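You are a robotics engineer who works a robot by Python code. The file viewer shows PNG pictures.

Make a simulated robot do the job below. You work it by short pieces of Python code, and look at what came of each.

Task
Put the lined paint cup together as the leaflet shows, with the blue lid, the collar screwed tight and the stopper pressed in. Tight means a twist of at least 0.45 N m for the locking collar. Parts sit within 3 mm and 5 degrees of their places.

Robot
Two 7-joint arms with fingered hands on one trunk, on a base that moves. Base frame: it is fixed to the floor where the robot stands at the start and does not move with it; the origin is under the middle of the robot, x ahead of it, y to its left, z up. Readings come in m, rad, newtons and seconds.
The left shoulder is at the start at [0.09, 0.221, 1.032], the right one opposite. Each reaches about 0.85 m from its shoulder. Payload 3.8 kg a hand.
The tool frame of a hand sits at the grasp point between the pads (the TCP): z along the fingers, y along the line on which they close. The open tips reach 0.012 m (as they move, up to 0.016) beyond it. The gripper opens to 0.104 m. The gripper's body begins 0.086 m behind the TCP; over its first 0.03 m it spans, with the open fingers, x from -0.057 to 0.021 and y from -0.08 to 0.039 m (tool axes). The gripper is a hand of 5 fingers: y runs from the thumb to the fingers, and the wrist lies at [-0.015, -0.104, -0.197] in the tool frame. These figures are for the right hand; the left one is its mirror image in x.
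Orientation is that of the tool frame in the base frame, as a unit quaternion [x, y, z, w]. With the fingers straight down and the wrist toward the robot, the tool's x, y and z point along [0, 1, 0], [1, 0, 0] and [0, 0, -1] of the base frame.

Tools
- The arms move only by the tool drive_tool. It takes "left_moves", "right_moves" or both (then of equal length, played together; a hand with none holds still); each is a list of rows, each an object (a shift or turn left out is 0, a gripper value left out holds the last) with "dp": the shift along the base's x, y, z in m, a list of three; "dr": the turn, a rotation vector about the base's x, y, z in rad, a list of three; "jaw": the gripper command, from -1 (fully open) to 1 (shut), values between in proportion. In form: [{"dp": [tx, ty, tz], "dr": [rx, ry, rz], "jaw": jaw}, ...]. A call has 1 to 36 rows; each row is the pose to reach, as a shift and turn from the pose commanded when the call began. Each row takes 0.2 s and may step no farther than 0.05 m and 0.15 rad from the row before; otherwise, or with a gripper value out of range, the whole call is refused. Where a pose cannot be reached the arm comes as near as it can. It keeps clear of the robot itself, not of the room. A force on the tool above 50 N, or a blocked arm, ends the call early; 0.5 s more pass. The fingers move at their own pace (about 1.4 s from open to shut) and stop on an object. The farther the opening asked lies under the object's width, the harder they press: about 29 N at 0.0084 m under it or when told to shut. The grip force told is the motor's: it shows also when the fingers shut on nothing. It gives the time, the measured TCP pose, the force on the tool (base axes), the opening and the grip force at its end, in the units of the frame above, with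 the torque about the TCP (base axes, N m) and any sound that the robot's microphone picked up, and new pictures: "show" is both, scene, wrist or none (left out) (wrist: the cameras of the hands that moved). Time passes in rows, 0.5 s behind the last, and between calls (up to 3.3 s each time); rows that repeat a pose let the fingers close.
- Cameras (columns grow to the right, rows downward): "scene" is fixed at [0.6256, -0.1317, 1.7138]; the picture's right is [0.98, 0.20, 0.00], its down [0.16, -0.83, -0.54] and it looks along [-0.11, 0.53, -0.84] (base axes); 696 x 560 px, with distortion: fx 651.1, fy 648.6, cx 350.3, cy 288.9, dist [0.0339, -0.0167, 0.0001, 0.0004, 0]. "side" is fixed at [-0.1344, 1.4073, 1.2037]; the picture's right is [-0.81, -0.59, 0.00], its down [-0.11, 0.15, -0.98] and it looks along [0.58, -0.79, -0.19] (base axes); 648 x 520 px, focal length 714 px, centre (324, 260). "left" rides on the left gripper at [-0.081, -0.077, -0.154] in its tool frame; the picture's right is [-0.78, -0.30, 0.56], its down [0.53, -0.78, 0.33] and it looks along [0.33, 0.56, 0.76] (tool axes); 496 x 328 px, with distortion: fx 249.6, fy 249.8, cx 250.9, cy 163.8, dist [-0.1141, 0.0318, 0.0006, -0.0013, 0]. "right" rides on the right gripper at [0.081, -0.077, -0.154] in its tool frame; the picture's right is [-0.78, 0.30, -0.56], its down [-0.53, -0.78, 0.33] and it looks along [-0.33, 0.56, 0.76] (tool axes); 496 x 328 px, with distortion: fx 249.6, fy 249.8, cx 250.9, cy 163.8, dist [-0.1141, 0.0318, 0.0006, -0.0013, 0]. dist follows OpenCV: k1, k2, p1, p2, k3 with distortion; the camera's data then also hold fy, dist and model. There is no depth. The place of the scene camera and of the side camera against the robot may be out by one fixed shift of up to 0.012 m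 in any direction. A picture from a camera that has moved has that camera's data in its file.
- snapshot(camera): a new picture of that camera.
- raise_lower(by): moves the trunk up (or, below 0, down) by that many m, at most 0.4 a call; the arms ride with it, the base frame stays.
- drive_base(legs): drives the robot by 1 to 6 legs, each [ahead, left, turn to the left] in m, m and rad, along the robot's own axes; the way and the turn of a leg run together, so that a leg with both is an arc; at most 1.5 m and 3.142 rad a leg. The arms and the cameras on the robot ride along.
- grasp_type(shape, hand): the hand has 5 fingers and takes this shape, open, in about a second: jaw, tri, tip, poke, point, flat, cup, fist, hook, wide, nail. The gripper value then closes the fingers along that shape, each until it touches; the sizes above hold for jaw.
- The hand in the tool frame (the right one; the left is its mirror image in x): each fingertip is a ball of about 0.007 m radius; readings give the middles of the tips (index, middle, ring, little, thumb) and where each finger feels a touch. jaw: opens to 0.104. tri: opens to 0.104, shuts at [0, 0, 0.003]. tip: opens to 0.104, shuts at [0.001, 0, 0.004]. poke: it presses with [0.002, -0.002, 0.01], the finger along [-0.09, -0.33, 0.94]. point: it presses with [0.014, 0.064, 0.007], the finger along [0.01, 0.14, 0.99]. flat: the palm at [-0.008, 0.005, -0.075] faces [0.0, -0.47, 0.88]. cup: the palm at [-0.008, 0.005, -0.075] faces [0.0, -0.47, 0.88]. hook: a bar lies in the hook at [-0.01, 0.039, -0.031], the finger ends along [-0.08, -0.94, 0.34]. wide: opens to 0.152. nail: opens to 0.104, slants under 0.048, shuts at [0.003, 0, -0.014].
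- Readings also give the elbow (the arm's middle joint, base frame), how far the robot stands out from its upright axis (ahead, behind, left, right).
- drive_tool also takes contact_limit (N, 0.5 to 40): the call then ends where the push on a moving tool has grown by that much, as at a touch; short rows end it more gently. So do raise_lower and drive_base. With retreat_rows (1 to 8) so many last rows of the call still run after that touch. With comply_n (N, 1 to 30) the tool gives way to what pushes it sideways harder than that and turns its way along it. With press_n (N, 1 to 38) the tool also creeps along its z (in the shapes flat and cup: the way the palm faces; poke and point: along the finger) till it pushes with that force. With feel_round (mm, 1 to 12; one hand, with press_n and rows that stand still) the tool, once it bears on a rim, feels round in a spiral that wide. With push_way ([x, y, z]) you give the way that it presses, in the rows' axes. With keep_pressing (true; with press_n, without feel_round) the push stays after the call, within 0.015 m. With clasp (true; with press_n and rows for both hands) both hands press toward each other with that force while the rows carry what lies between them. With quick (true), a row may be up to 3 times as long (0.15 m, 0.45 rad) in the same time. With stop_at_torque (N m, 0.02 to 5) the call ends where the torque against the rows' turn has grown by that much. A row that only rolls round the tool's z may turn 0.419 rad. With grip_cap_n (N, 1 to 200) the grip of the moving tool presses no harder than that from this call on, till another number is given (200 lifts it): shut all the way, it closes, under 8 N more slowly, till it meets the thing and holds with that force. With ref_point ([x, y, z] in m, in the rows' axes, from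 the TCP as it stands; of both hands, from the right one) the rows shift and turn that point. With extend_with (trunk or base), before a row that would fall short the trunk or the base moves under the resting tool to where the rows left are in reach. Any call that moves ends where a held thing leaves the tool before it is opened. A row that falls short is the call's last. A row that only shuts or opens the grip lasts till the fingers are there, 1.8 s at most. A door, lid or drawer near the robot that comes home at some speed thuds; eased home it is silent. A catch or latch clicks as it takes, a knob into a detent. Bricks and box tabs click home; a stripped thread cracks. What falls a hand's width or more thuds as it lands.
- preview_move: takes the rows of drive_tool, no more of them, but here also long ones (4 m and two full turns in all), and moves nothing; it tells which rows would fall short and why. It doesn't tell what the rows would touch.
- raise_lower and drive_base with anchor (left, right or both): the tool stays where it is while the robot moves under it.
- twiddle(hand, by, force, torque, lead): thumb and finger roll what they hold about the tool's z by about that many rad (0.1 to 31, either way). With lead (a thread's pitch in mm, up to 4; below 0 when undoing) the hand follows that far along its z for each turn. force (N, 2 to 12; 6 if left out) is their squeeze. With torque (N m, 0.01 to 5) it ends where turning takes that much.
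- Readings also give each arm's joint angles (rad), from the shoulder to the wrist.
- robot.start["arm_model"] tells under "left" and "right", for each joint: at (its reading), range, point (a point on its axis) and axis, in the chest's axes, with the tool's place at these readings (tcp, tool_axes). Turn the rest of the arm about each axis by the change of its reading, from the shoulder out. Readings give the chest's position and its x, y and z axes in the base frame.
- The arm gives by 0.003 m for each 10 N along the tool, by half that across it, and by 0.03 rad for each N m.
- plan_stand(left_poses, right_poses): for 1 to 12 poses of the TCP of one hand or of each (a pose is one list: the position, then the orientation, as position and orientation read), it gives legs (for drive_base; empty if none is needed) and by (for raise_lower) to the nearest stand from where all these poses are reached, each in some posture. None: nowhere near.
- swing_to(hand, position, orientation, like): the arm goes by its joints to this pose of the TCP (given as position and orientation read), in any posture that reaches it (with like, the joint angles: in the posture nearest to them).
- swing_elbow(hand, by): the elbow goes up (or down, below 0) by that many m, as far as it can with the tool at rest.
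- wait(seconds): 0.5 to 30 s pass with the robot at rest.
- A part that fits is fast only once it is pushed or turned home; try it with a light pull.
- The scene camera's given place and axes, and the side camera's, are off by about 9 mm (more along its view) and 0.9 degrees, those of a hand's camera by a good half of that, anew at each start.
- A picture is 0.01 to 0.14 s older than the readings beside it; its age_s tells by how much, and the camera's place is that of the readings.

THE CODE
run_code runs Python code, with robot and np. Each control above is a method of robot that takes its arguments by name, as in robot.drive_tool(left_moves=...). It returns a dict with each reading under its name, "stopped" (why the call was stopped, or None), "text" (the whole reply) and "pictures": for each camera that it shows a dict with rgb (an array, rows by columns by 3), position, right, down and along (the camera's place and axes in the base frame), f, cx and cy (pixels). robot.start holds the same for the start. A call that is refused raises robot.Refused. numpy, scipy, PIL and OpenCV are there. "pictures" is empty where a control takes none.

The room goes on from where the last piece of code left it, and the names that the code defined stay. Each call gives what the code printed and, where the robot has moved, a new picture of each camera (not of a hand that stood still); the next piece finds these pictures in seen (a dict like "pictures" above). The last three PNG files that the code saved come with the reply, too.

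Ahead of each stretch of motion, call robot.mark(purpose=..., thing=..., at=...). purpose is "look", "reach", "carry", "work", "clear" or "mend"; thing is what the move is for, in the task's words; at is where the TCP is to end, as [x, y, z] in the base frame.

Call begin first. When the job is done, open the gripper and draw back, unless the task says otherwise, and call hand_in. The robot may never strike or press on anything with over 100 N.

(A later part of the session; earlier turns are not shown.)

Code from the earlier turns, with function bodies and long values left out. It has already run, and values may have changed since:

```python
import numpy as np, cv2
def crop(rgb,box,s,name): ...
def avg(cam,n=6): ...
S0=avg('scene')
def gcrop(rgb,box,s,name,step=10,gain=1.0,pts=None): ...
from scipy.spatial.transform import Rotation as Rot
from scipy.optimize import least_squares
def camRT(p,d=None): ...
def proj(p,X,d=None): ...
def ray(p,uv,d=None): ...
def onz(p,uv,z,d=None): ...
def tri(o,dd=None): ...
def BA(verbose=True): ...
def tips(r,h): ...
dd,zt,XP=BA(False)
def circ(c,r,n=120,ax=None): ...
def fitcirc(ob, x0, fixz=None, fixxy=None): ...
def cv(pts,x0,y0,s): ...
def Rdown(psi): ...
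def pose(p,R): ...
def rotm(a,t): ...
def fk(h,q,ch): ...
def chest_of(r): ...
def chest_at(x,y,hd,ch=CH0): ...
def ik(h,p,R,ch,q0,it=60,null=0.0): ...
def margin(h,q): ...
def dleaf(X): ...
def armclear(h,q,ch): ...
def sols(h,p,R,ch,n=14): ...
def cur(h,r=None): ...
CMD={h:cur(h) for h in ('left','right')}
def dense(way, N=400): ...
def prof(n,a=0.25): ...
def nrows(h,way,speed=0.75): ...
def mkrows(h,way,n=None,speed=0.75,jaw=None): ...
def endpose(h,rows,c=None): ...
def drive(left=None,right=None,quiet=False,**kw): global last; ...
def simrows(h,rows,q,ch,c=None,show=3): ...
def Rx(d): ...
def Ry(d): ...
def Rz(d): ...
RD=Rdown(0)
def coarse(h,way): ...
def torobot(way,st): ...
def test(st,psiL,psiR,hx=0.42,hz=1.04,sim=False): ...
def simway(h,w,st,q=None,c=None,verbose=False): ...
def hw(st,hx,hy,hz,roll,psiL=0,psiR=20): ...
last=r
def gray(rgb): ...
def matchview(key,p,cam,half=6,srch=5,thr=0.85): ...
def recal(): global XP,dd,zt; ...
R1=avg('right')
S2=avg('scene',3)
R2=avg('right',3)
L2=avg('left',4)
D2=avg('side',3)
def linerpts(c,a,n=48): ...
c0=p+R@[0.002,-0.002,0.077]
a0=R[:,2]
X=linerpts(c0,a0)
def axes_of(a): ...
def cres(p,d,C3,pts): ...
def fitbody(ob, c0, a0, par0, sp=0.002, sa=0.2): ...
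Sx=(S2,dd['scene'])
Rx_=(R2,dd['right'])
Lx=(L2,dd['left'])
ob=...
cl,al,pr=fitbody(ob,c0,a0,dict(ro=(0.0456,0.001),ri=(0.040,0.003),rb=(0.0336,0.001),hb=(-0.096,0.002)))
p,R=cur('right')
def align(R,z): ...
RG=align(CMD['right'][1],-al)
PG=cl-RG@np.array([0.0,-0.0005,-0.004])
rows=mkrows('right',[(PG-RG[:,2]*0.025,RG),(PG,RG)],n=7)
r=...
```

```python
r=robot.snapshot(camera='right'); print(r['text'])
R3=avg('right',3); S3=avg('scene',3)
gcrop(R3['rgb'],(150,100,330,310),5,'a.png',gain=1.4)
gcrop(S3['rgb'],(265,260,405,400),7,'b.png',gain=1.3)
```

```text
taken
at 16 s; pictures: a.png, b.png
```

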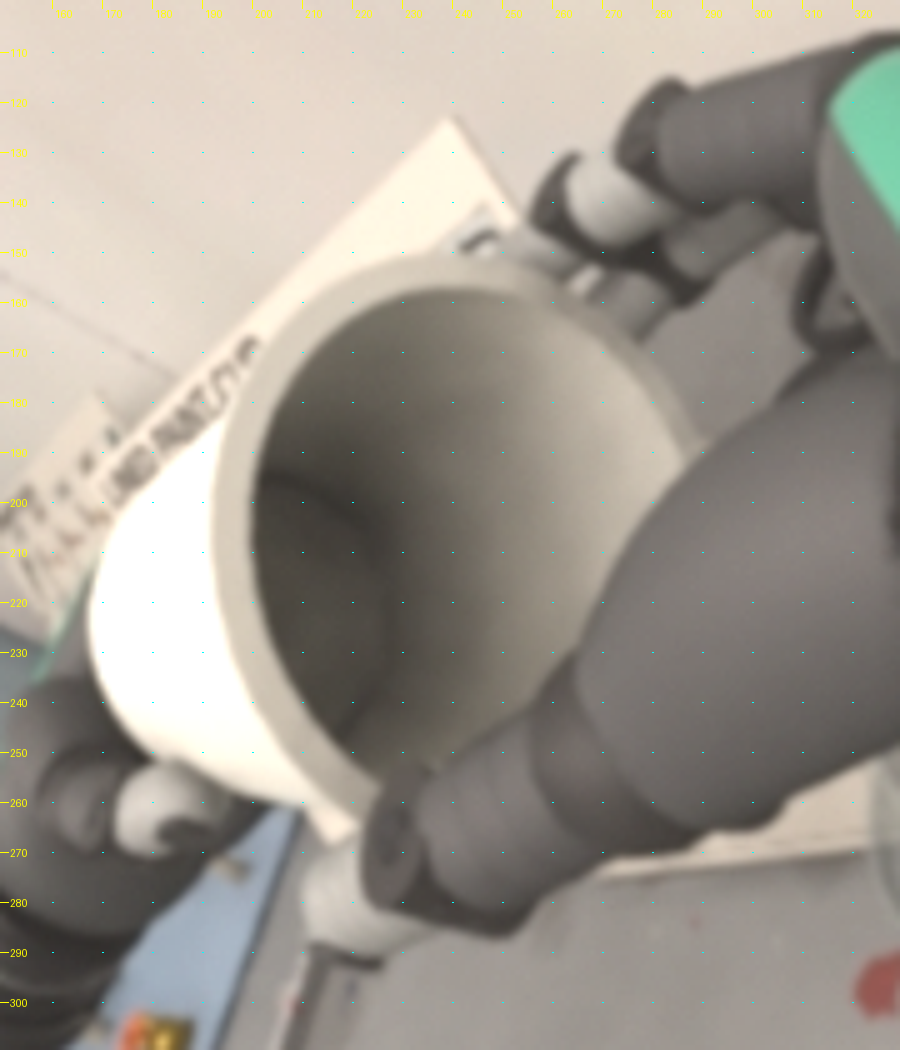

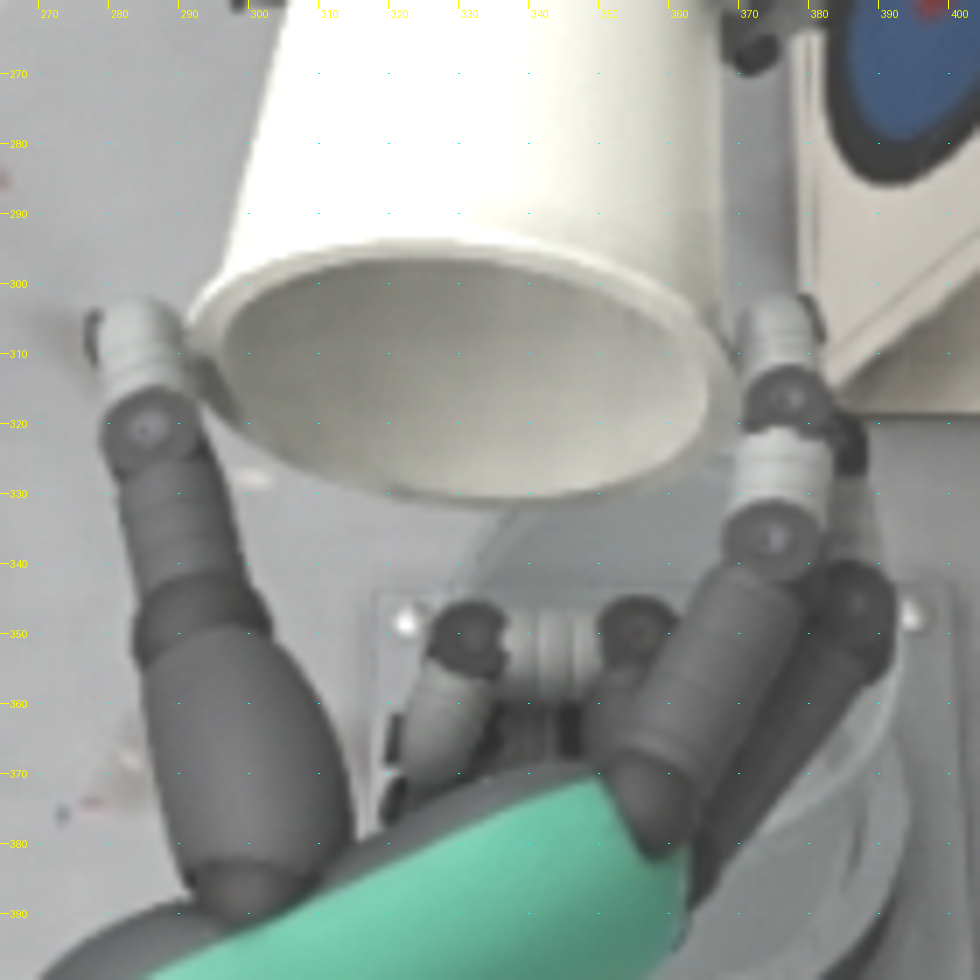

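```python
robot.mark(purpose='reach',thing='liner',at=list(last['right_position']))
r=drive(right=[{'jaw':1.0},{'jaw':1.0}],grip_cap_n=12,quiet=True)
def brief(r,hs=('left','right')):
    print('stopped',r['stopped'],'clock',r.get('clock'))
    for h in hs:
        print(h,{k[len(h)+1:]:v for k,v in r.items() if k.startswith(h+'_')})
    known_=('left_','right_','clock','trunk','robot x','stands','chest')
    for l in r['text'].split('\n'):
        if not l.startswith(known_): print('>>',l)
brief(r)
```

```text
stopped None clock 16.9
left {'position': [0.5297, 0.3115, 1.0786], 'orientation': [0.478, 0.523, -0.477, 0.52], 'force': [0.9, -0.8, 0.3], 'mean force': [1.48, -0.15, -0.16], 'wrist_torque': [0.0, -0.01, 0.0], 'gripper_width': 0.0654, 'grip_force': 7.7, 'shape': 'tri', 'fingertips': [[-0.0083, 0.0384, 0.004], [0.0088, 0.0389, 0.0038], [0.0251, -0.0053, -0.0656], [0.0374, -0.0052, -0.0692], [-0.0003, -0.042, 0.0023]], 'touch': [[-0.0067, 0.0332, 0.0037], [0.0076, 0.0345, 0.0034], None, None, [0.0003, -0.0367, 0.0035]], 'joint angles': [0.628, 0.855, 0.056, 2.168, 1.696, -0.792, 1.173], 'elbow': [0.1668, 0.5859, 0.8599]}
right {'position': [0.5403, 0.2351, 1.0723], 'orientation': [-0.46, -0.521, -0.476, 0.539], 'force': [-2.0, -0.3, -0.6], 'mean force': [-1.49, 0.44, 0.04], 'wrist_torque': [0.03, 0.01, 0.13], 'gripper_width': 0.0818, 'grip_force': 12.2, 'shape': 'tri', 'fingertips': [[0.0085, 0.0429, 0.0036], [-0.0095, 0.0419, 0.0044], [-0.0247, -0.007, -0.0618], [-0.0361, -0.0077, -0.0675], [-0.0003, -0.0548, 0.0025]], 'touch': [[0.0095, 0.0396, -0.0015], [-0.0075, 0.0395, 0.0], None, None, [0.0003, -0.0501, -0.0006]], 'joint angles': [1.171, 0.707, -0.757, 2.166, -2.272, 0.538, -1.196], 'elbow': [0.3454, -0.2356, 0.8952]}
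>> right joints allow a turn about the tool's z of: [6.283, -2.793]
at 17 s; pictures: scene, side
```

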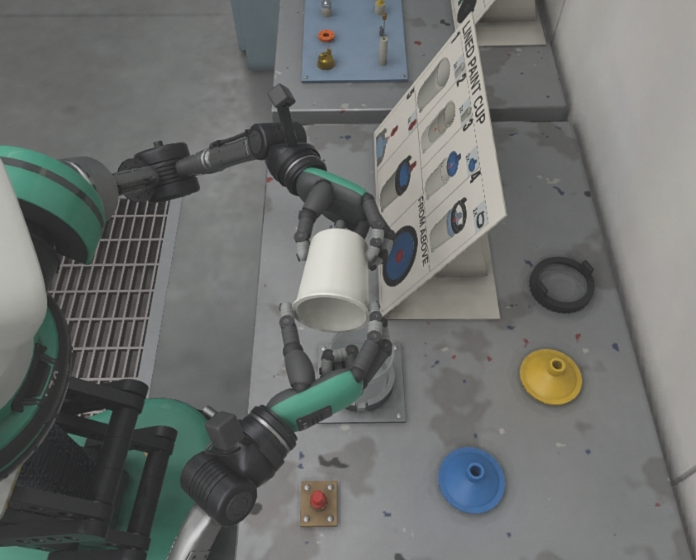

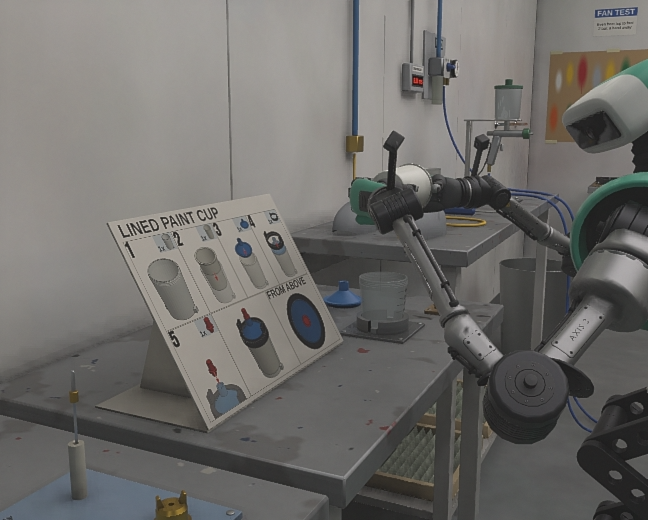

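```python
for h in CMD: CMD[h]=cur(h)
CUP=np.array([0.5643,0.2765,0.9034])
RR=Rz(20)@RD
pl,Rl=CMD['left']
Lrest=np.array([0.46,0.46,1.11])
wL=[(pl-Rl[:,2]*0.04,Rl),(Lrest,Rl)]
PRE=CUP+[0,0,0.115]-RR@np.array([0.0005,-0.005,0])
wR=[(np.array([0.556,0.258,1.06]),Rz(13)@Rx(40)@RD),(PRE,RR)]
nR=nrows('right',wR,0.65)
rl=[{'jaw':-1.0}]*2+mkrows('left',wL,9,jaw=-1); 
rr_=[{}]*6+mkrows('right',wR,nR)
rr_=[{'dp':[0,0,0],**x} for x in rr_]
rl=rl+[rl[-1]]*(len(rr_)-len(rl))
pv=robot.preview_move(left_moves=rl,right_moves=rr_)['text']; print(len(rl),pv)
if pv.startswith('every row'):
    robot.mark(purpose='carry',thing='liner',at=PRE.tolist())
    r=drive(left=rl,right=rr_,quiet=True); brief(r)
```

```text
28 every row is in reach
left fingertips at the last pose, as now bent (base frame): [[0.499, 0.459, 1.119], [0.5, 0.459, 1.102], [0.45, 0.524, 1.086], [0.449, 0.529, 1.074], [0.419, 0.453, 1.111]]
right fingertips at the last pose, as now bent (base frame): [[0.607, 0.302, 1.017], [0.612, 0.285, 1.017], [0.571, 0.253, 1.083], [0.575, 0.242, 1.089], [0.518, 0.26, 1.017]]
stopped None clock 27.7
left {'position': [0.4611, 0.46, 1.109], 'orientation': [0.476, 0.523, -0.477, 0.521], 'force': [-1.0, -1.2, 0.1], 'wrist_torque': [-0.04, -0.02, 0.03], 'gripper_width': 0.0971, 'grip_force': 0.0, 'shape': 'tri', 'fingertips': [[-0.0085, 0.0585, 0.003], [0.0087, 0.059, 0.0037], [0.0252, -0.0066, -0.0553], [0.036, -0.0083, -0.0618], [-0.0002, -0.0588, 0.0021]], 'joint angles': [0.407, 0.843, 0.63, 2.012, 2.053, -1.204, 0.962], 'elbow': [0.1183, 0.5889, 0.8574]}
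right {'position': [0.5696, 0.2786, 1.0191], 'orientation': [0.572, 0.82, 0.002, 0.005], 'force': [0.6, -0.7, -0.4], 'wrist_torque': [0.04, 0.01, -0.04], 'gripper_width': 0.0828, 'grip_force': 11.6, 'shape': 'tri', 'fingertips': [[0.0084, 0.0416, 0.0043], [-0.0092, 0.0409, 0.0038], [-0.0252, -0.004, -0.0663], [-0.0374, -0.0067, -0.0701], [-0.0003, -0.0548, 0.0025]], 'touch': [[0.0071, 0.039, -0.0025], [-0.0082, 0.0383, 0.0015], None, None, [-0.001, -0.05, 0.0017]], 'joint angles': [2.098, 0.166, -1.311, 1.487, -1.929, 1.567, -2.115], 'elbow': [0.4161, -0.0766, 1.1076]}
>> left joints allow a turn about the tool's z of: [2.618, -2.094]
>> right joints allow a turn about the tool's z of: [1.396, -0.698]
at 28 s; pictures: scene, right, left, side
```

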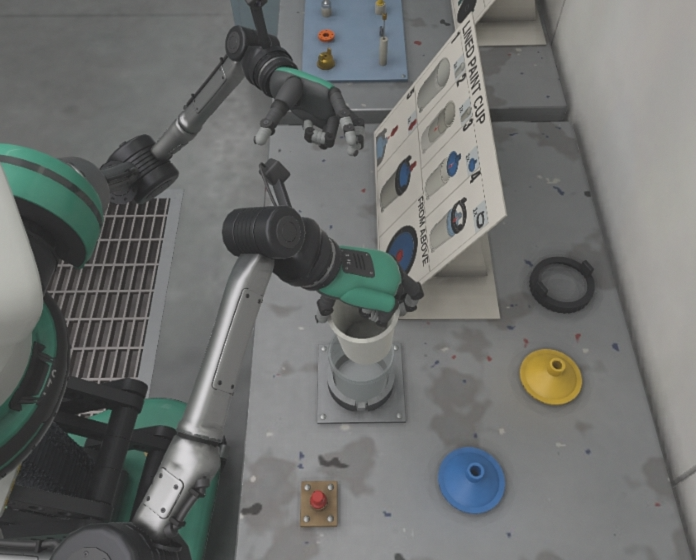

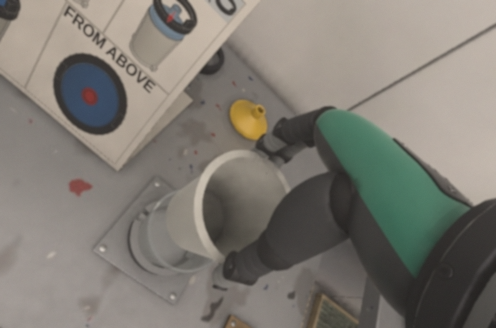

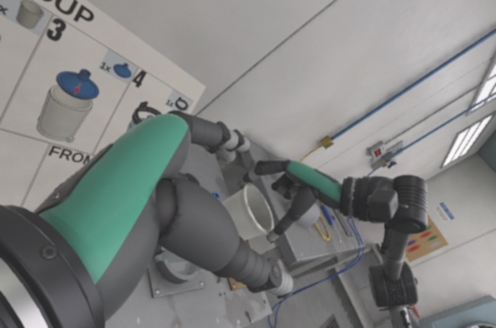

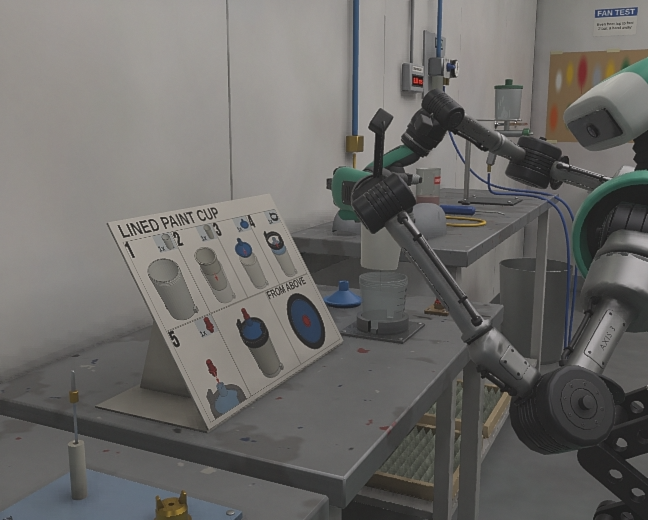

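```python
S4=avg('scene',3);R4=avg('right',3);D4=avg('side',3);L4=avg('left',4)
matchview('R4',R4,'right'); matchview('R2',R2,'right'); recal()
p,R=cur('right')
c0=p+R@[0,-0.0055,0.0]; a0=-R[:,2]
X=np.r_[linerpts(c0,a0),circ(CUP,0.0464,48)]
gcrop(S4['rgb'],(305,270,425,420),7,'a.png',gain=1.3,pts=proj(S4,X,dd['scene']))
gcrop(R4['rgb'],(110,135,300,300),6,'b.png',gain=1.4,pts=proj(R4,X,dd['right']))
gcrop(D4['rgb'],(335,200,435,345),8,'c.png',gain=1.8,pts=proj(D4,X,dd['side']))
```

```text
R4 14 matches; mean off [-0.01 -0.35] sd [0.29 0.13]
R2 4 matches; mean off [ 0.23 -1.98] sd [0.12 0.68]
zt 0.8003 {'scene': ([8.6, -4.5, -2.1], [-0.51, -0.05, 0.92]), 'side': ([1.2, 4.3, 4.0], [-0.25, -0.43, -0.25]), 'right': ([2.7, 4.3, 0.1], [-0.03, 0.01, -0.19]), 'left': ([-1.3, 3.8, -2.5], [-0.09, 0.19, -0.15])}
plate [0.5645 0.2749 0.807 ] stop [0.5407 0.0869 0.8413] blue [0.7418 0.1552 0.8504]
at 30 s; pictures: a.png, b.png, c.png
```

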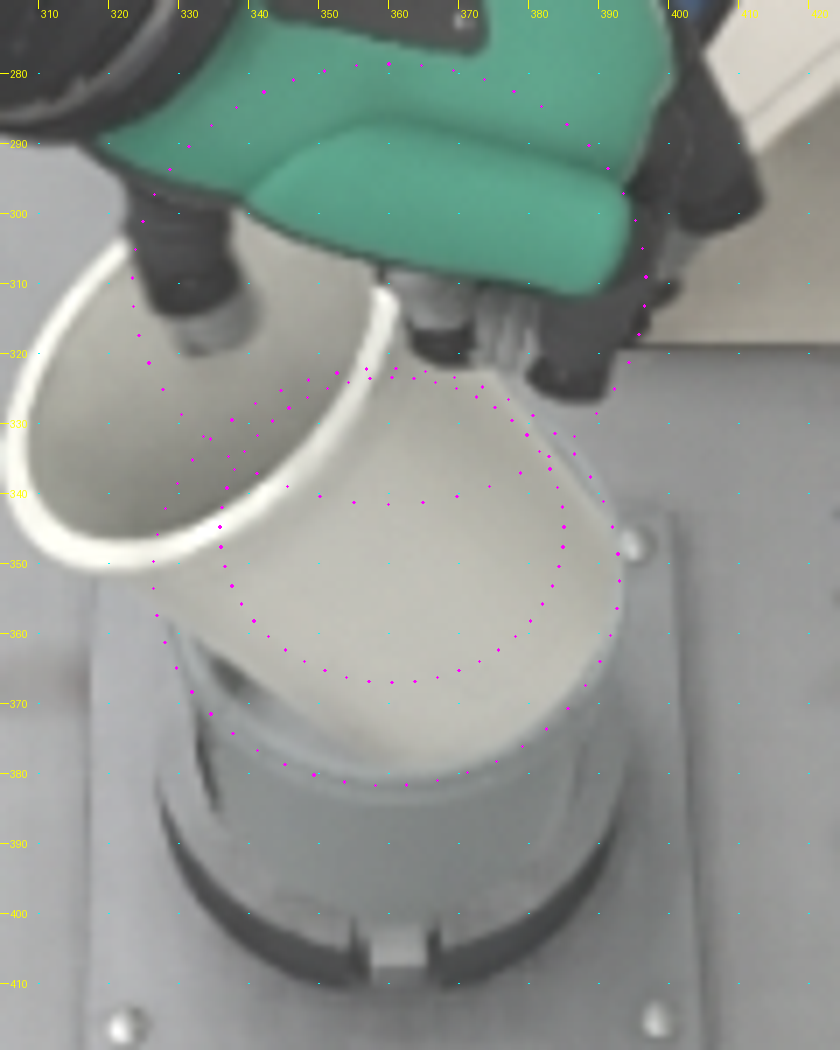

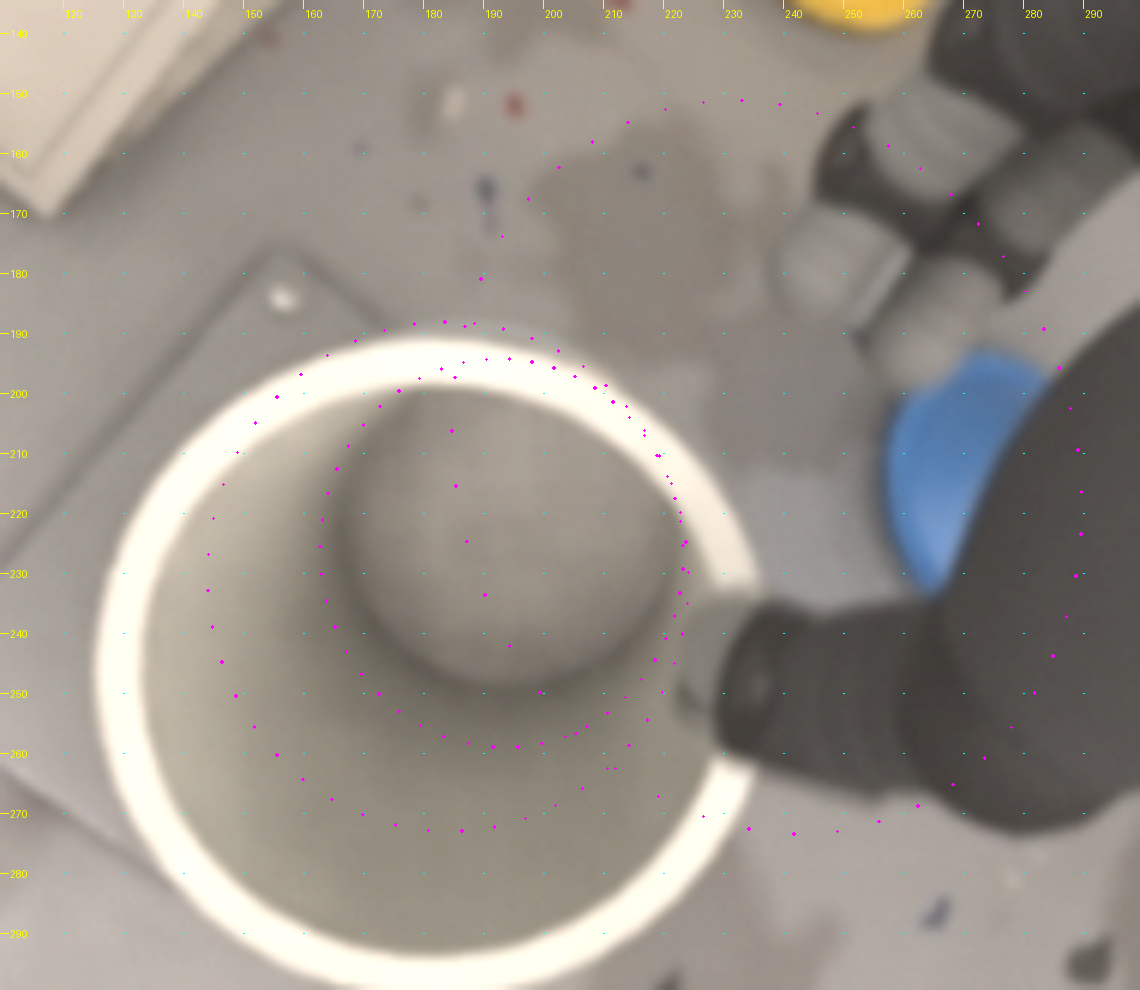

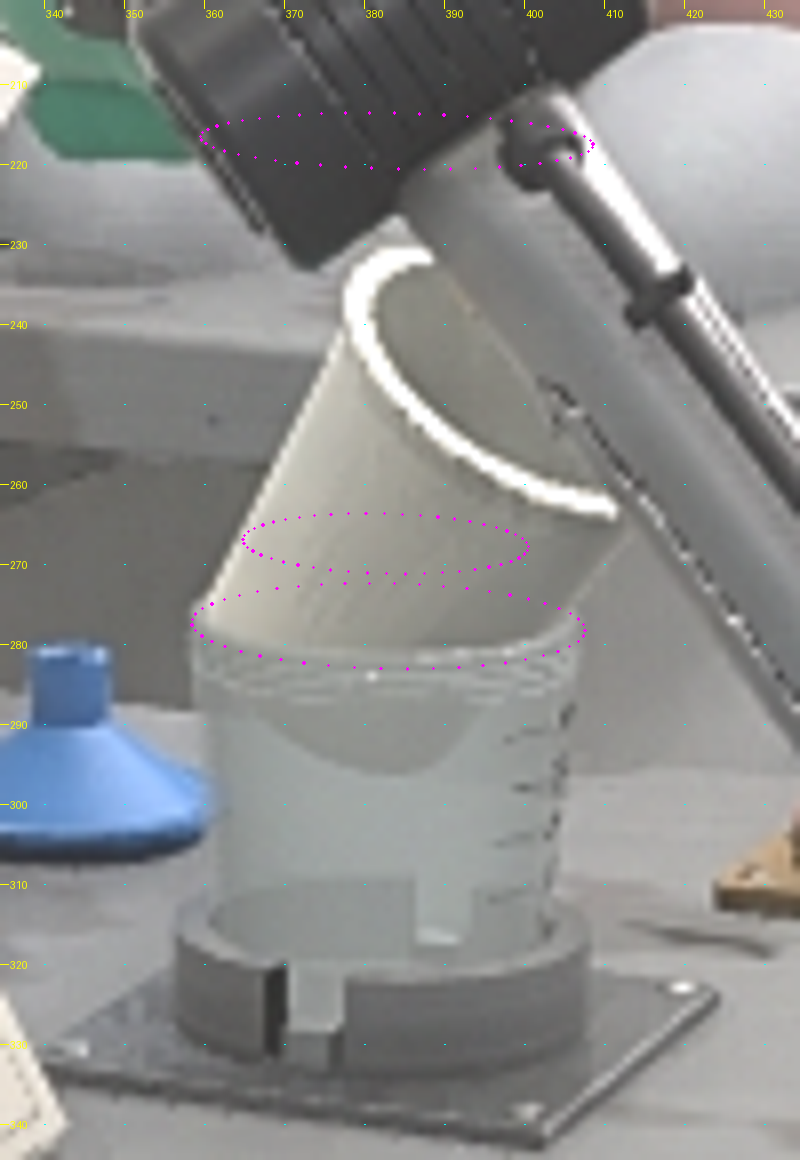

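```python
r=robot.wait(seconds=0.5); last=r; brief(r,('right',))
S5=avg('scene',3);R5=avg('right',3);D5=avg('side',3);L5=avg('left',5)
gcrop(S5['rgb'],(285,270,425,420),7,'a.png',gain=1.3)
gcrop(R5['rgb'],(110,150,300,328),6,'b.png',gain=1.1)
gcrop(L5['rgb'],(130,140,330,310),6,'c.png',gain=1.5)
```

```text
stopped None clock 33.0
right {'position': [0.5696, 0.2786, 1.0193], 'orientation': [0.572, 0.82, 0.002, 0.004], 'force': [0.3, -0.2, -0.8], 'mean force': [0.47, 0.04, -0.01], 'wrist_torque': [0.0, 0.01, 0.04], 'gripper_width': 0.0, 'grip_force': 12.0, 'shape': 'tri', 'fingertips': [[0.0088, 0.0021, 0.0045], [-0.0094, 0.0021, 0.0034], [-0.0252, -0.004, -0.0663], [-0.0367, -0.0051, -0.0713], [-0.0001, -0.0037, 0.0022]], 'joint angles': [2.096, 0.168, -1.311, 1.487, -1.93, 1.567, -2.114], 'elbow': [0.4161, -0.0766, 1.1076]}
at 34 s; pictures: scene, right, side, a.png, b.png, c.png
```

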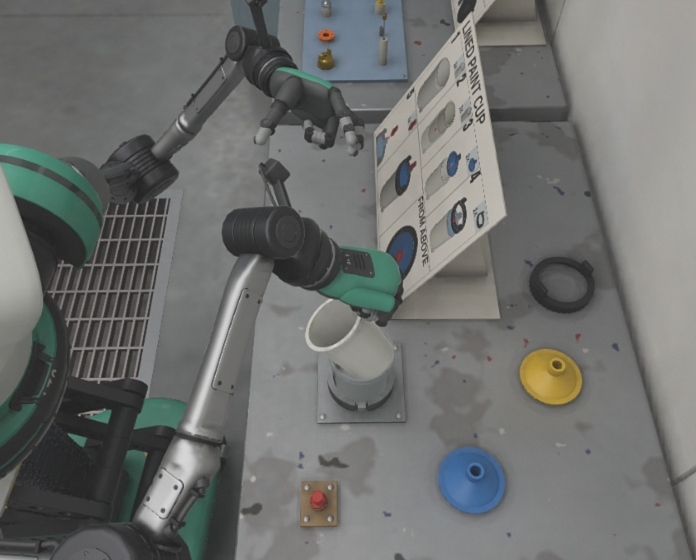

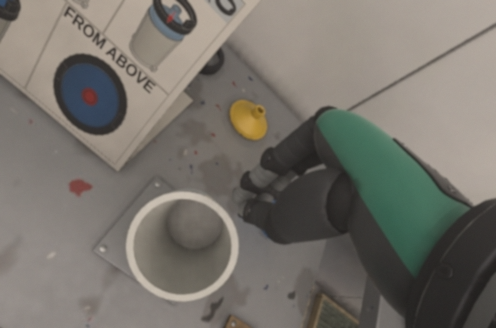

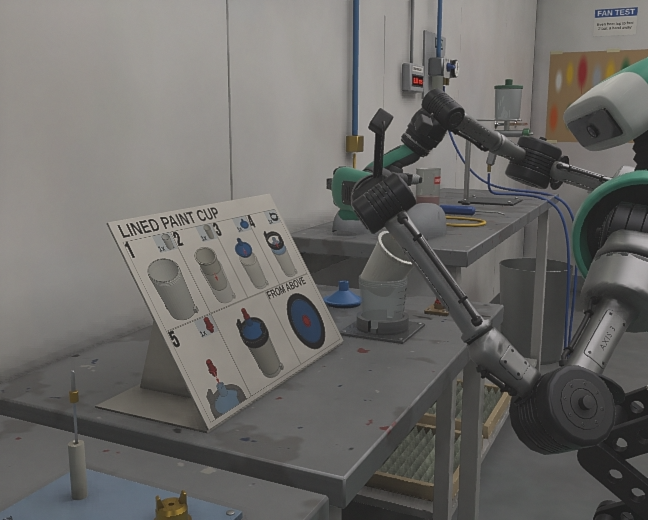

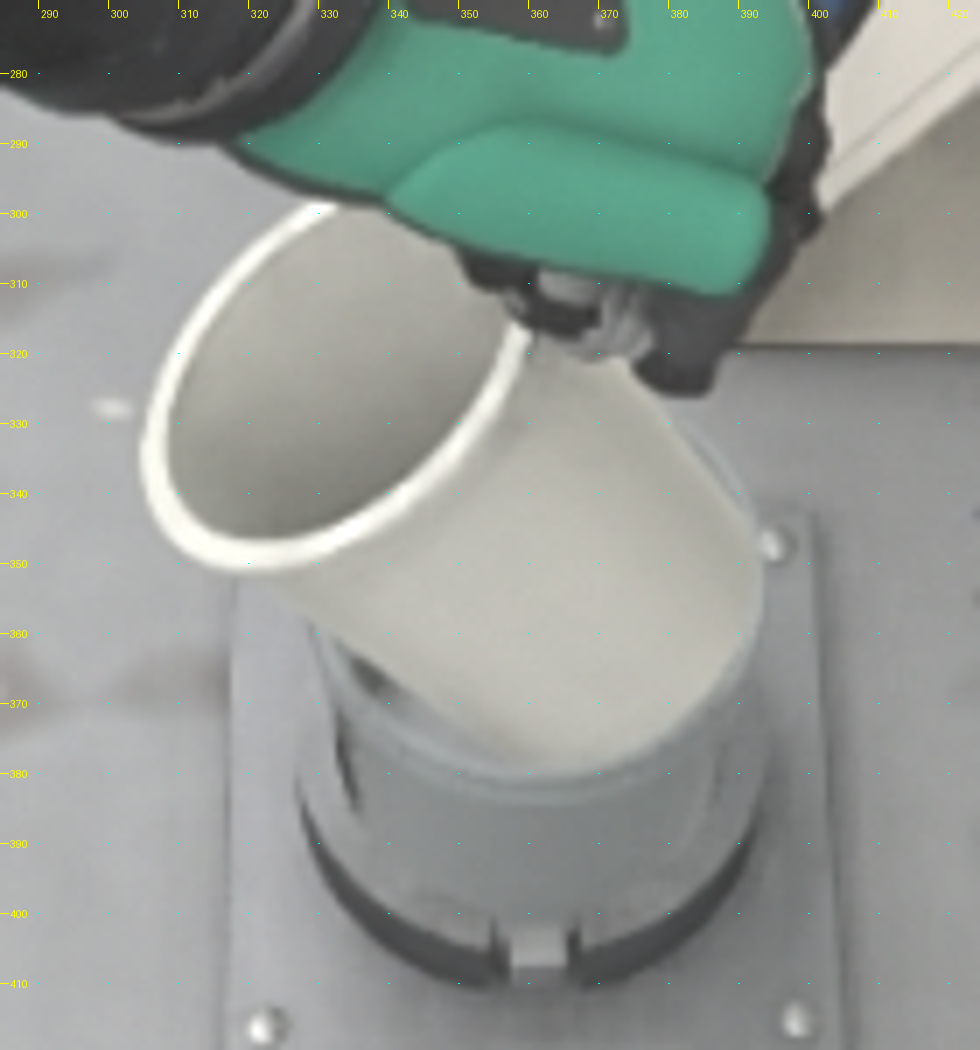

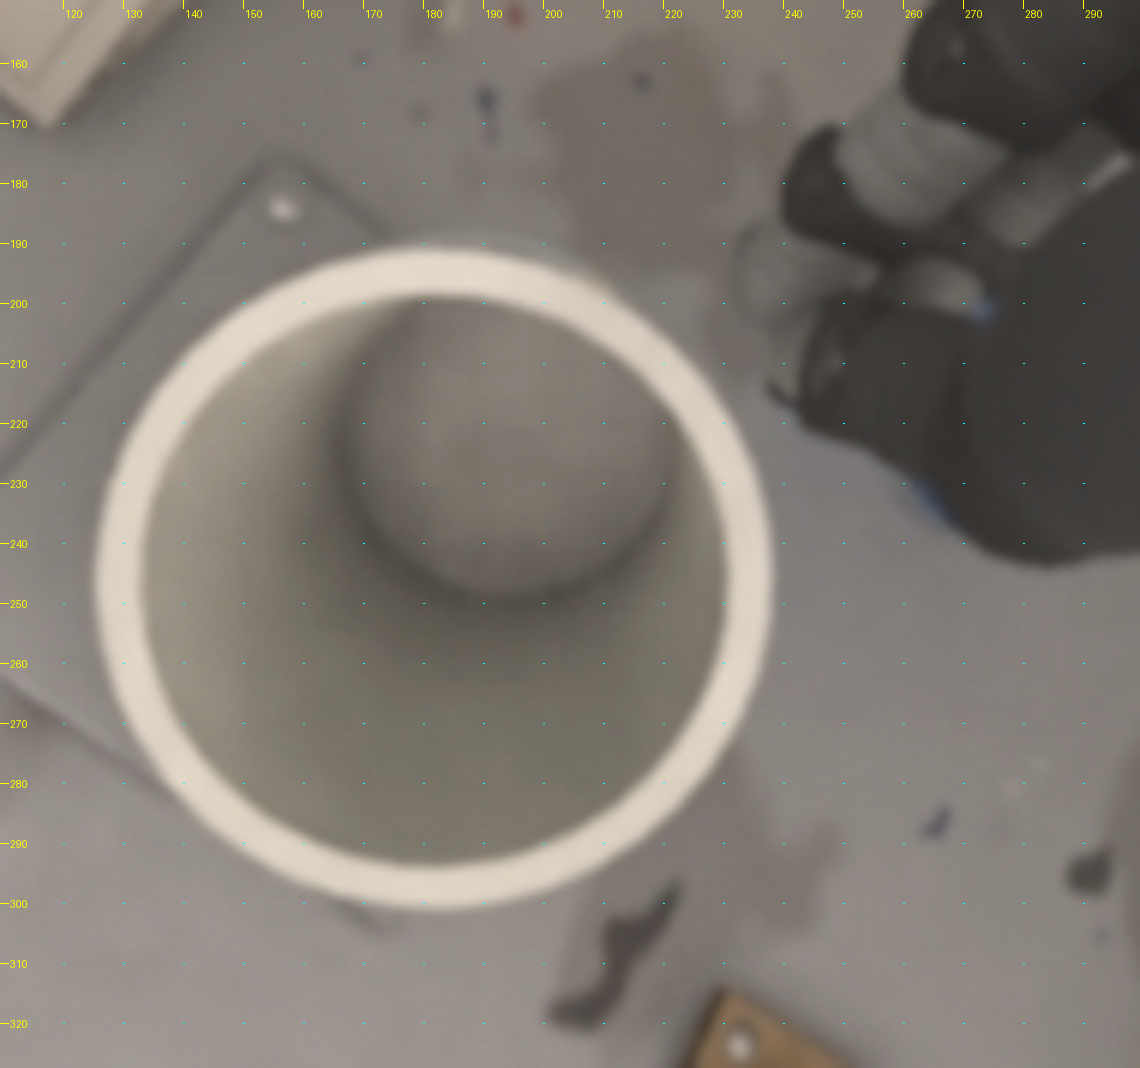

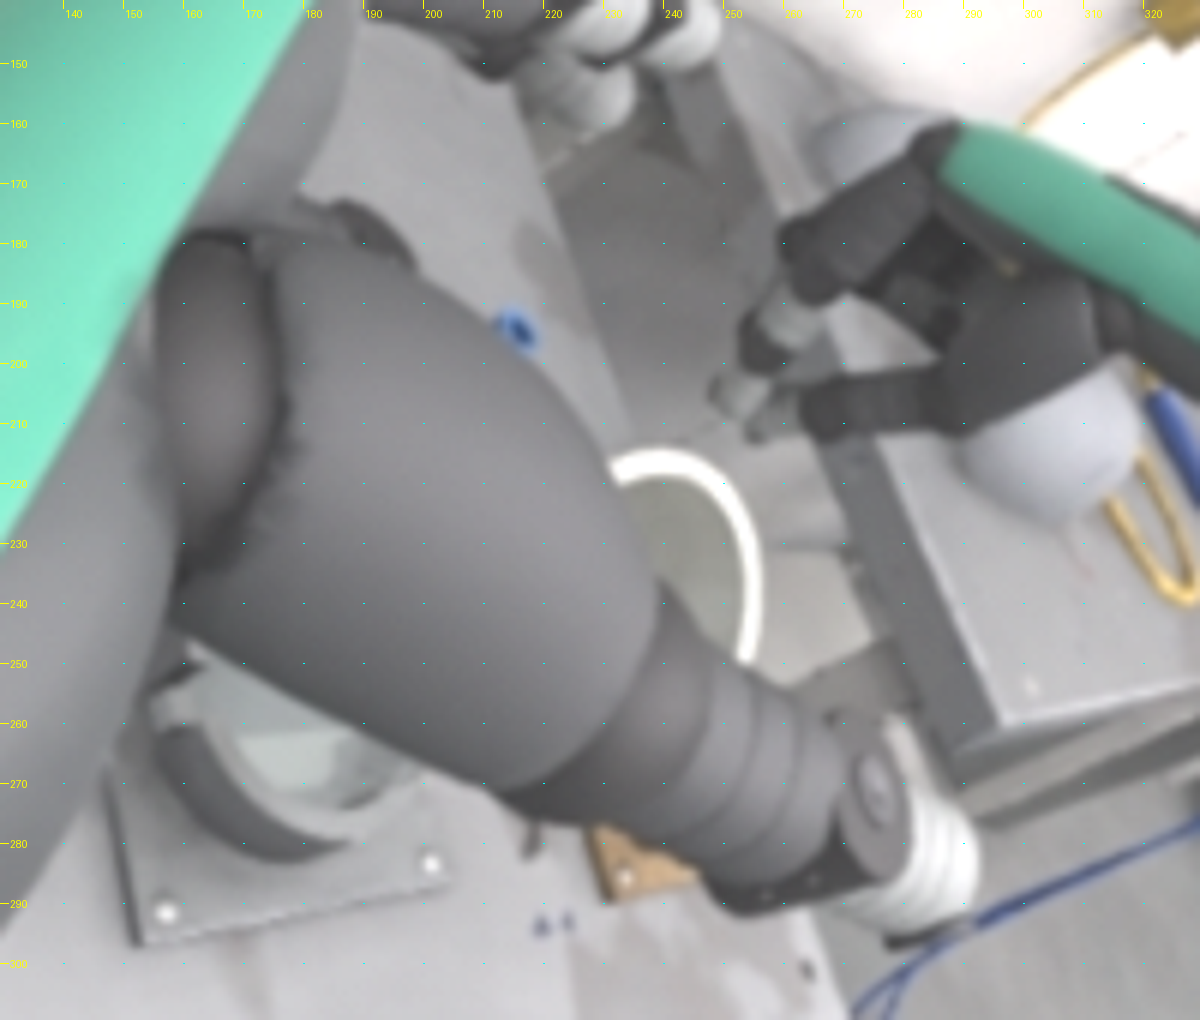

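```python
Sx=(S5,dd['scene']);Rx_=(R5,dd['right']);Dx=(D4,dd['side']);Lx=(L5,dd['left'])
ob=[(*Rx_,cv([(438,248),(95,580),(773,575),(435,910),(195,345),(675,345),(195,818),(675,812)],110,150,6),('ro',None)),
(*Rx_,cv([(438,293),(141,580),(728,575),(435,866)],110,150,6),('ri',None)),
(*Sx,cv([(139,450),(255,572),(200,290),(320,203),(440,480),(533,340),(170,540),(350,548)],285,270,7),('ro',None)),
(*Sx,cv([(167,440),(262,540),(220,300),(430,447),(508,335)],285,270,7),('ri',None)),
(*Dx,cv([(343,300),(400,247),(400,410),(500,487),(610,520)],335,200,8),('ro',None)),
(*Dx,cv([(390,775),(300,750),(470,730)],335,200,8),('rb','hb')),
(*Lx,cv([(660,449),(763,580),(730,475),(752,660)],130,140,6),('ro',None))]
cl,al,pr=fitbody(ob,np.array([0.53,0.295,0.975]),np.array([-0.5,0.3,0.8]),dict(ro=(0.0458,0.001),ri=(0.040,0.003),rb=(0.033,0.001),hb=(-0.097,0.002)))
print('tilt',np.degrees(np.arccos(al[2])),'dir',np.degrees(np.arctan2(al[1],al[0])),'bottom centre',cl+al*pr['hb'])
# cup rim, from the unhidden side picture and first pictures
S_=(S0,dd['scene']);D_=(D2,dd['side'])
X=np.r_[circ([0.5645,0.2752,0.9034],0.0464,48),circ([0.5645,0.2752,0.9034],0.042,48)]
gcrop(S0['rgb'],(315,315,410,425),9,'a.png',gain=1.5,pts=proj(S0,X,dd['scene']))
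gcrop(D2['rgb'],(345,262,425,345),12,'b.png',gain=1.9,pts=proj(D2,X[:48],dd['side']))
gcrop(R1['rgb'],(110,120,210,220),10,'c.png',gain=1.5,pts=proj(R1,X[:48],dd['right']))
```

```text
c [0.5271 0.2802 0.9685] a [-0.555  0.093  0.827] {'ro': 0.0458, 'ri': 0.0394, 'rb': 0.0342, 'hb': -0.0976} rms px 0.52
tilt 34.24018409871686 dir 170.45462627957866 bottom centre [0.5812828 0.2711238 0.8877858]
at 34 s; pictures: a.png, b.png, c.png
```

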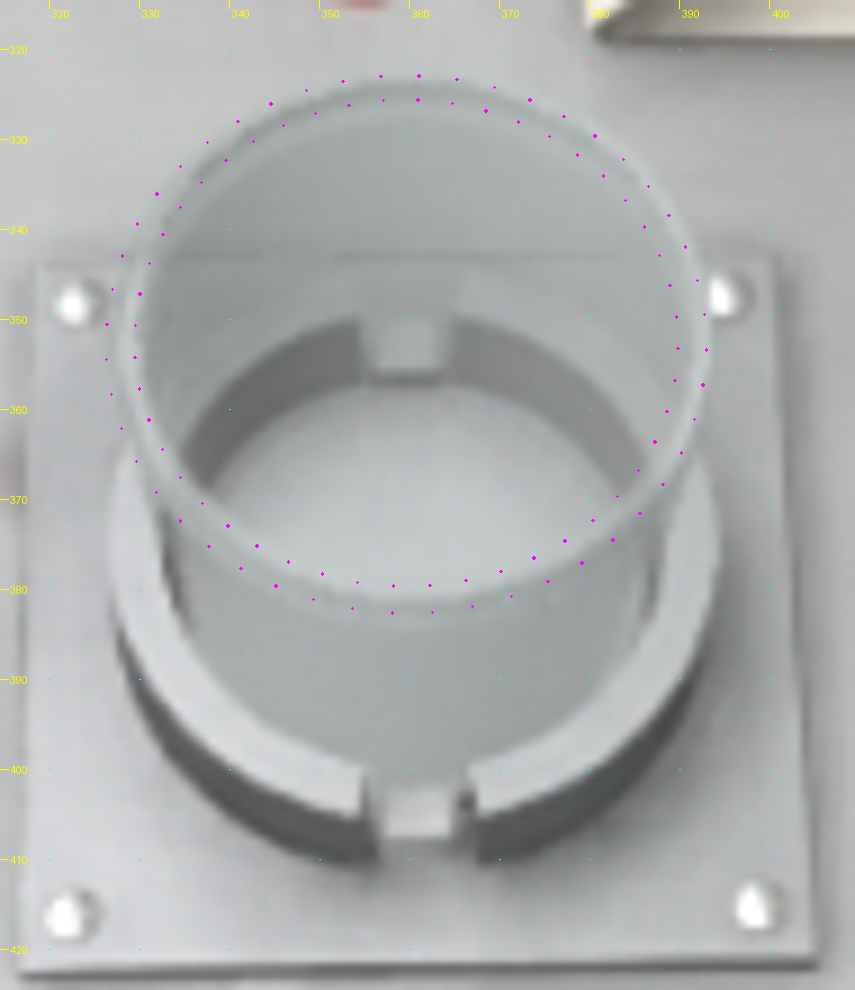

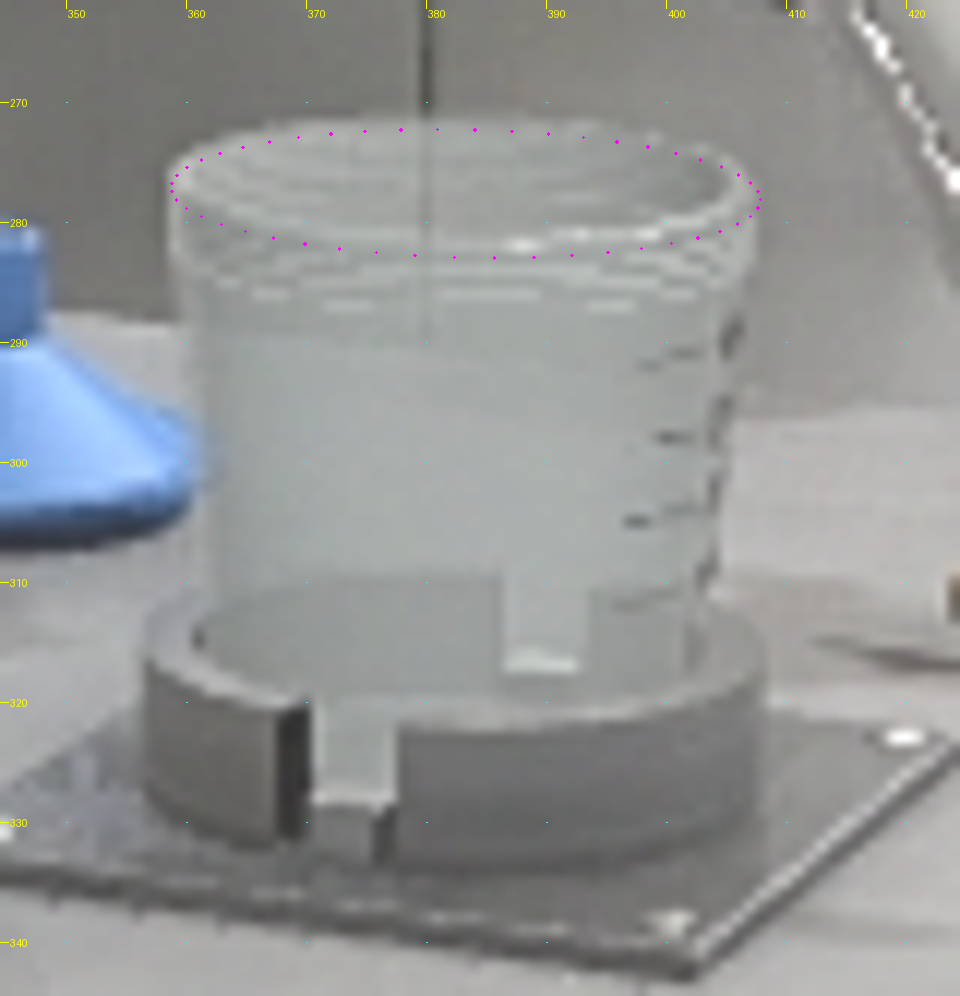

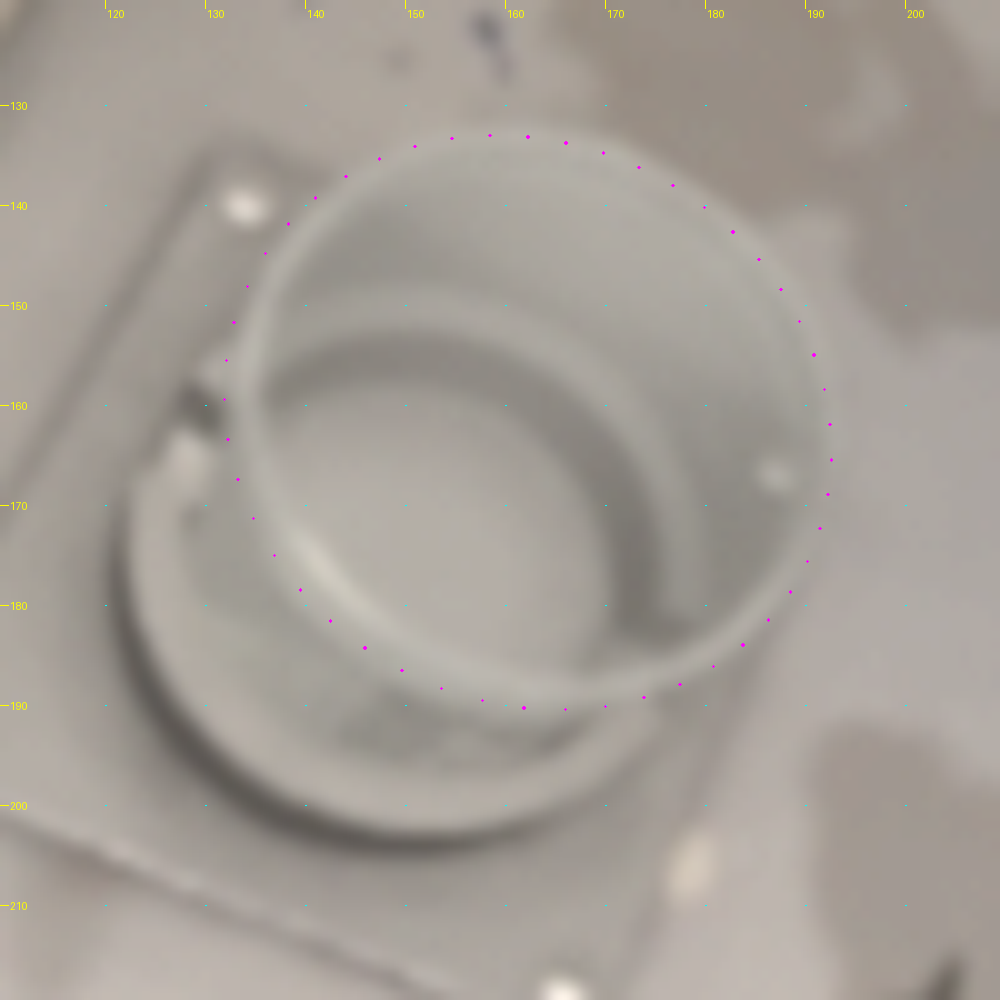

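```python
# check of the right camera close up: lip in the earlier grip against the touches
p3=np.array([0.5409,0.2345,1.073]); R3m=Rot.from_quat([-0.462,-0.52,-0.476,0.539]).as_matrix()
ob3=[(R3,dd['right'],cv([(440,253),(213,520),(255,360),(330,282),(570,292),(665,380),(240,660),(310,775)],150,100,5),('ro',None)),
(R3,dd['right'],cv([(445,288),(252,520),(285,385),(360,308),(560,318),(650,400),(280,660),(345,760)],150,100,5),('ri',None))]
c3,a3,_=fitbody(ob3,p3+R3m@[0,-0.005,-0.002],-R3m[:,2],dict(ro=(0.0458,0.0002),ri=(0.0397,0.0005)),sa=0.02)
print('in tool',((c3-p3)@R3m).round(4),(a3@R3m).round(3))
CUP=np.array([0.5650,0.2753,0.905])
def linersurf(c,a):
    ax=axes_of(a); return np.concatenate([circ(c-a*h,0.0412-(0.0412-0.0336)*h/0.097,48,ax) for h in np.linspace(0.003,0.097,48)]+[circ(c-a*0.097,r_,48,ax) for r_ in (0.031,0.028,0.025)])
def cupclear(c,a):
    X=linersurf(c,a); r=np.hypot(*(X[:,:2]-CUP[:2]).T); dz=X[:,2]-CUP[2]
    rin=0.042+np.minimum(dz,0)*0.075
    return np.where(dz<0,rin-r,np.hypot(dz,np.maximum(rin-r,0))).min()
b0=cl-al*0.097
def lpose(s):
    a=Rot.from_rotvec(s*Rot.from_matrix(align(np.array(axes_of(al)),np.array([0,0,1.]))@axes_of(al).T).as_rotvec()).apply(al)
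    b1=np.array([CUP[0],CUP[1],0.900]); b=b0+(b1-b0)*np.array([1-(1-s)**1.6,1-(1-s)**1.6,s]); b[2]+=0.014*np.sin(np.pi*s**0.6)
    return b+a*0.097,a
for s in np.linspace(0,1,11): c,a=lpose(s); print(round(s,1),c.round(4),a.round(2),round(cupclear(c,a)*1000,1))
for h in CMD: CMD[h]=cur(h)
# grip: liner axis in the tool frame leans 6 deg so that the thumb goes deeper
a_t=np.array([0,np.sin(np.radians(6)),-np.cos(np.radians(6))]); c_t=np.array([0.0,-0.001,-0.0075])
RG=align(RR,-al)@rotm([1,0,0],np.radians(-6)); print('axis in tool',(al@RG).round(3),a_t.round(3))
PG=cl-RG@c_t
w=[(PG+al*0.032,RG),(PG,RG)]
def toolpose(c,a,RGi=RG,ci=c_t):
    Rn=align(np.array(axes_of(al)),a)@axes_of(al).T@RGi; return c-Rn@ci,Rn
w2=[toolpose(*lpose(s)) for s in (0.1,0.3,0.6,1.0)]+[toolpose(CUP+[0,0,0.016],np.array([0,0,1.]))]
print(robot.preview_move(right_moves=coarse('right',w+w2))['text'])
```

```text
c [0.5371 0.2297 1.0709] a [ 0.134 -0.99  -0.03 ] {'ro': 0.0457, 'ri': 0.0404} rms px 0.31
in tool [-0.002  -0.0043 -0.0043] [ 0.003  0.014 -1.   ]
0.0 [0.5271 0.2802 0.9685] [-0.55  0.09  0.83] -2.4
0.1 [0.5295 0.2801 0.9827] [-0.51  0.08  0.86] 1.7
0.2 [0.5322 0.2798 0.9898] [-0.45  0.08  0.89] 4.2
0.3 [0.5352 0.2795 0.9944] [-0.4   0.07  0.91] 6.0
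0.4 [0.5385 0.2791 0.9974] [-0.35  0.06  0.94] 7.0
0.5 [0.5421 0.2787 0.9991] [-0.29  0.05  0.96] 7.4
0.6 [0.546  0.2782 0.9999] [-0.23  0.04  0.97] 7.5
0.7 [0.5503 0.2776 0.9999] [-0.18  0.03  0.98] 7.5
0.8 [0.5548 0.2769 0.9993] [-0.12  0.02  0.99] 7.6
0.9 [0.5597 0.2762 0.9983] [-0.06  0.01  1.  ] 7.9
1.0 [0.565  0.2753 0.997 ] [0. 0. 1.] 8.0
axis in tool [ 0.     0.105 -0.995] [ 0.     0.105 -0.995]
every row is in reach
right fingertips at the last pose, as now bent (base frame): [[0.566, 0.284, 0.911], [0.572, 0.268, 0.912], [0.565, 0.249, 0.98], [0.568, 0.237, 0.985], [0.563, 0.275, 0.912]]
at 36 s; pictures: scene, side
```

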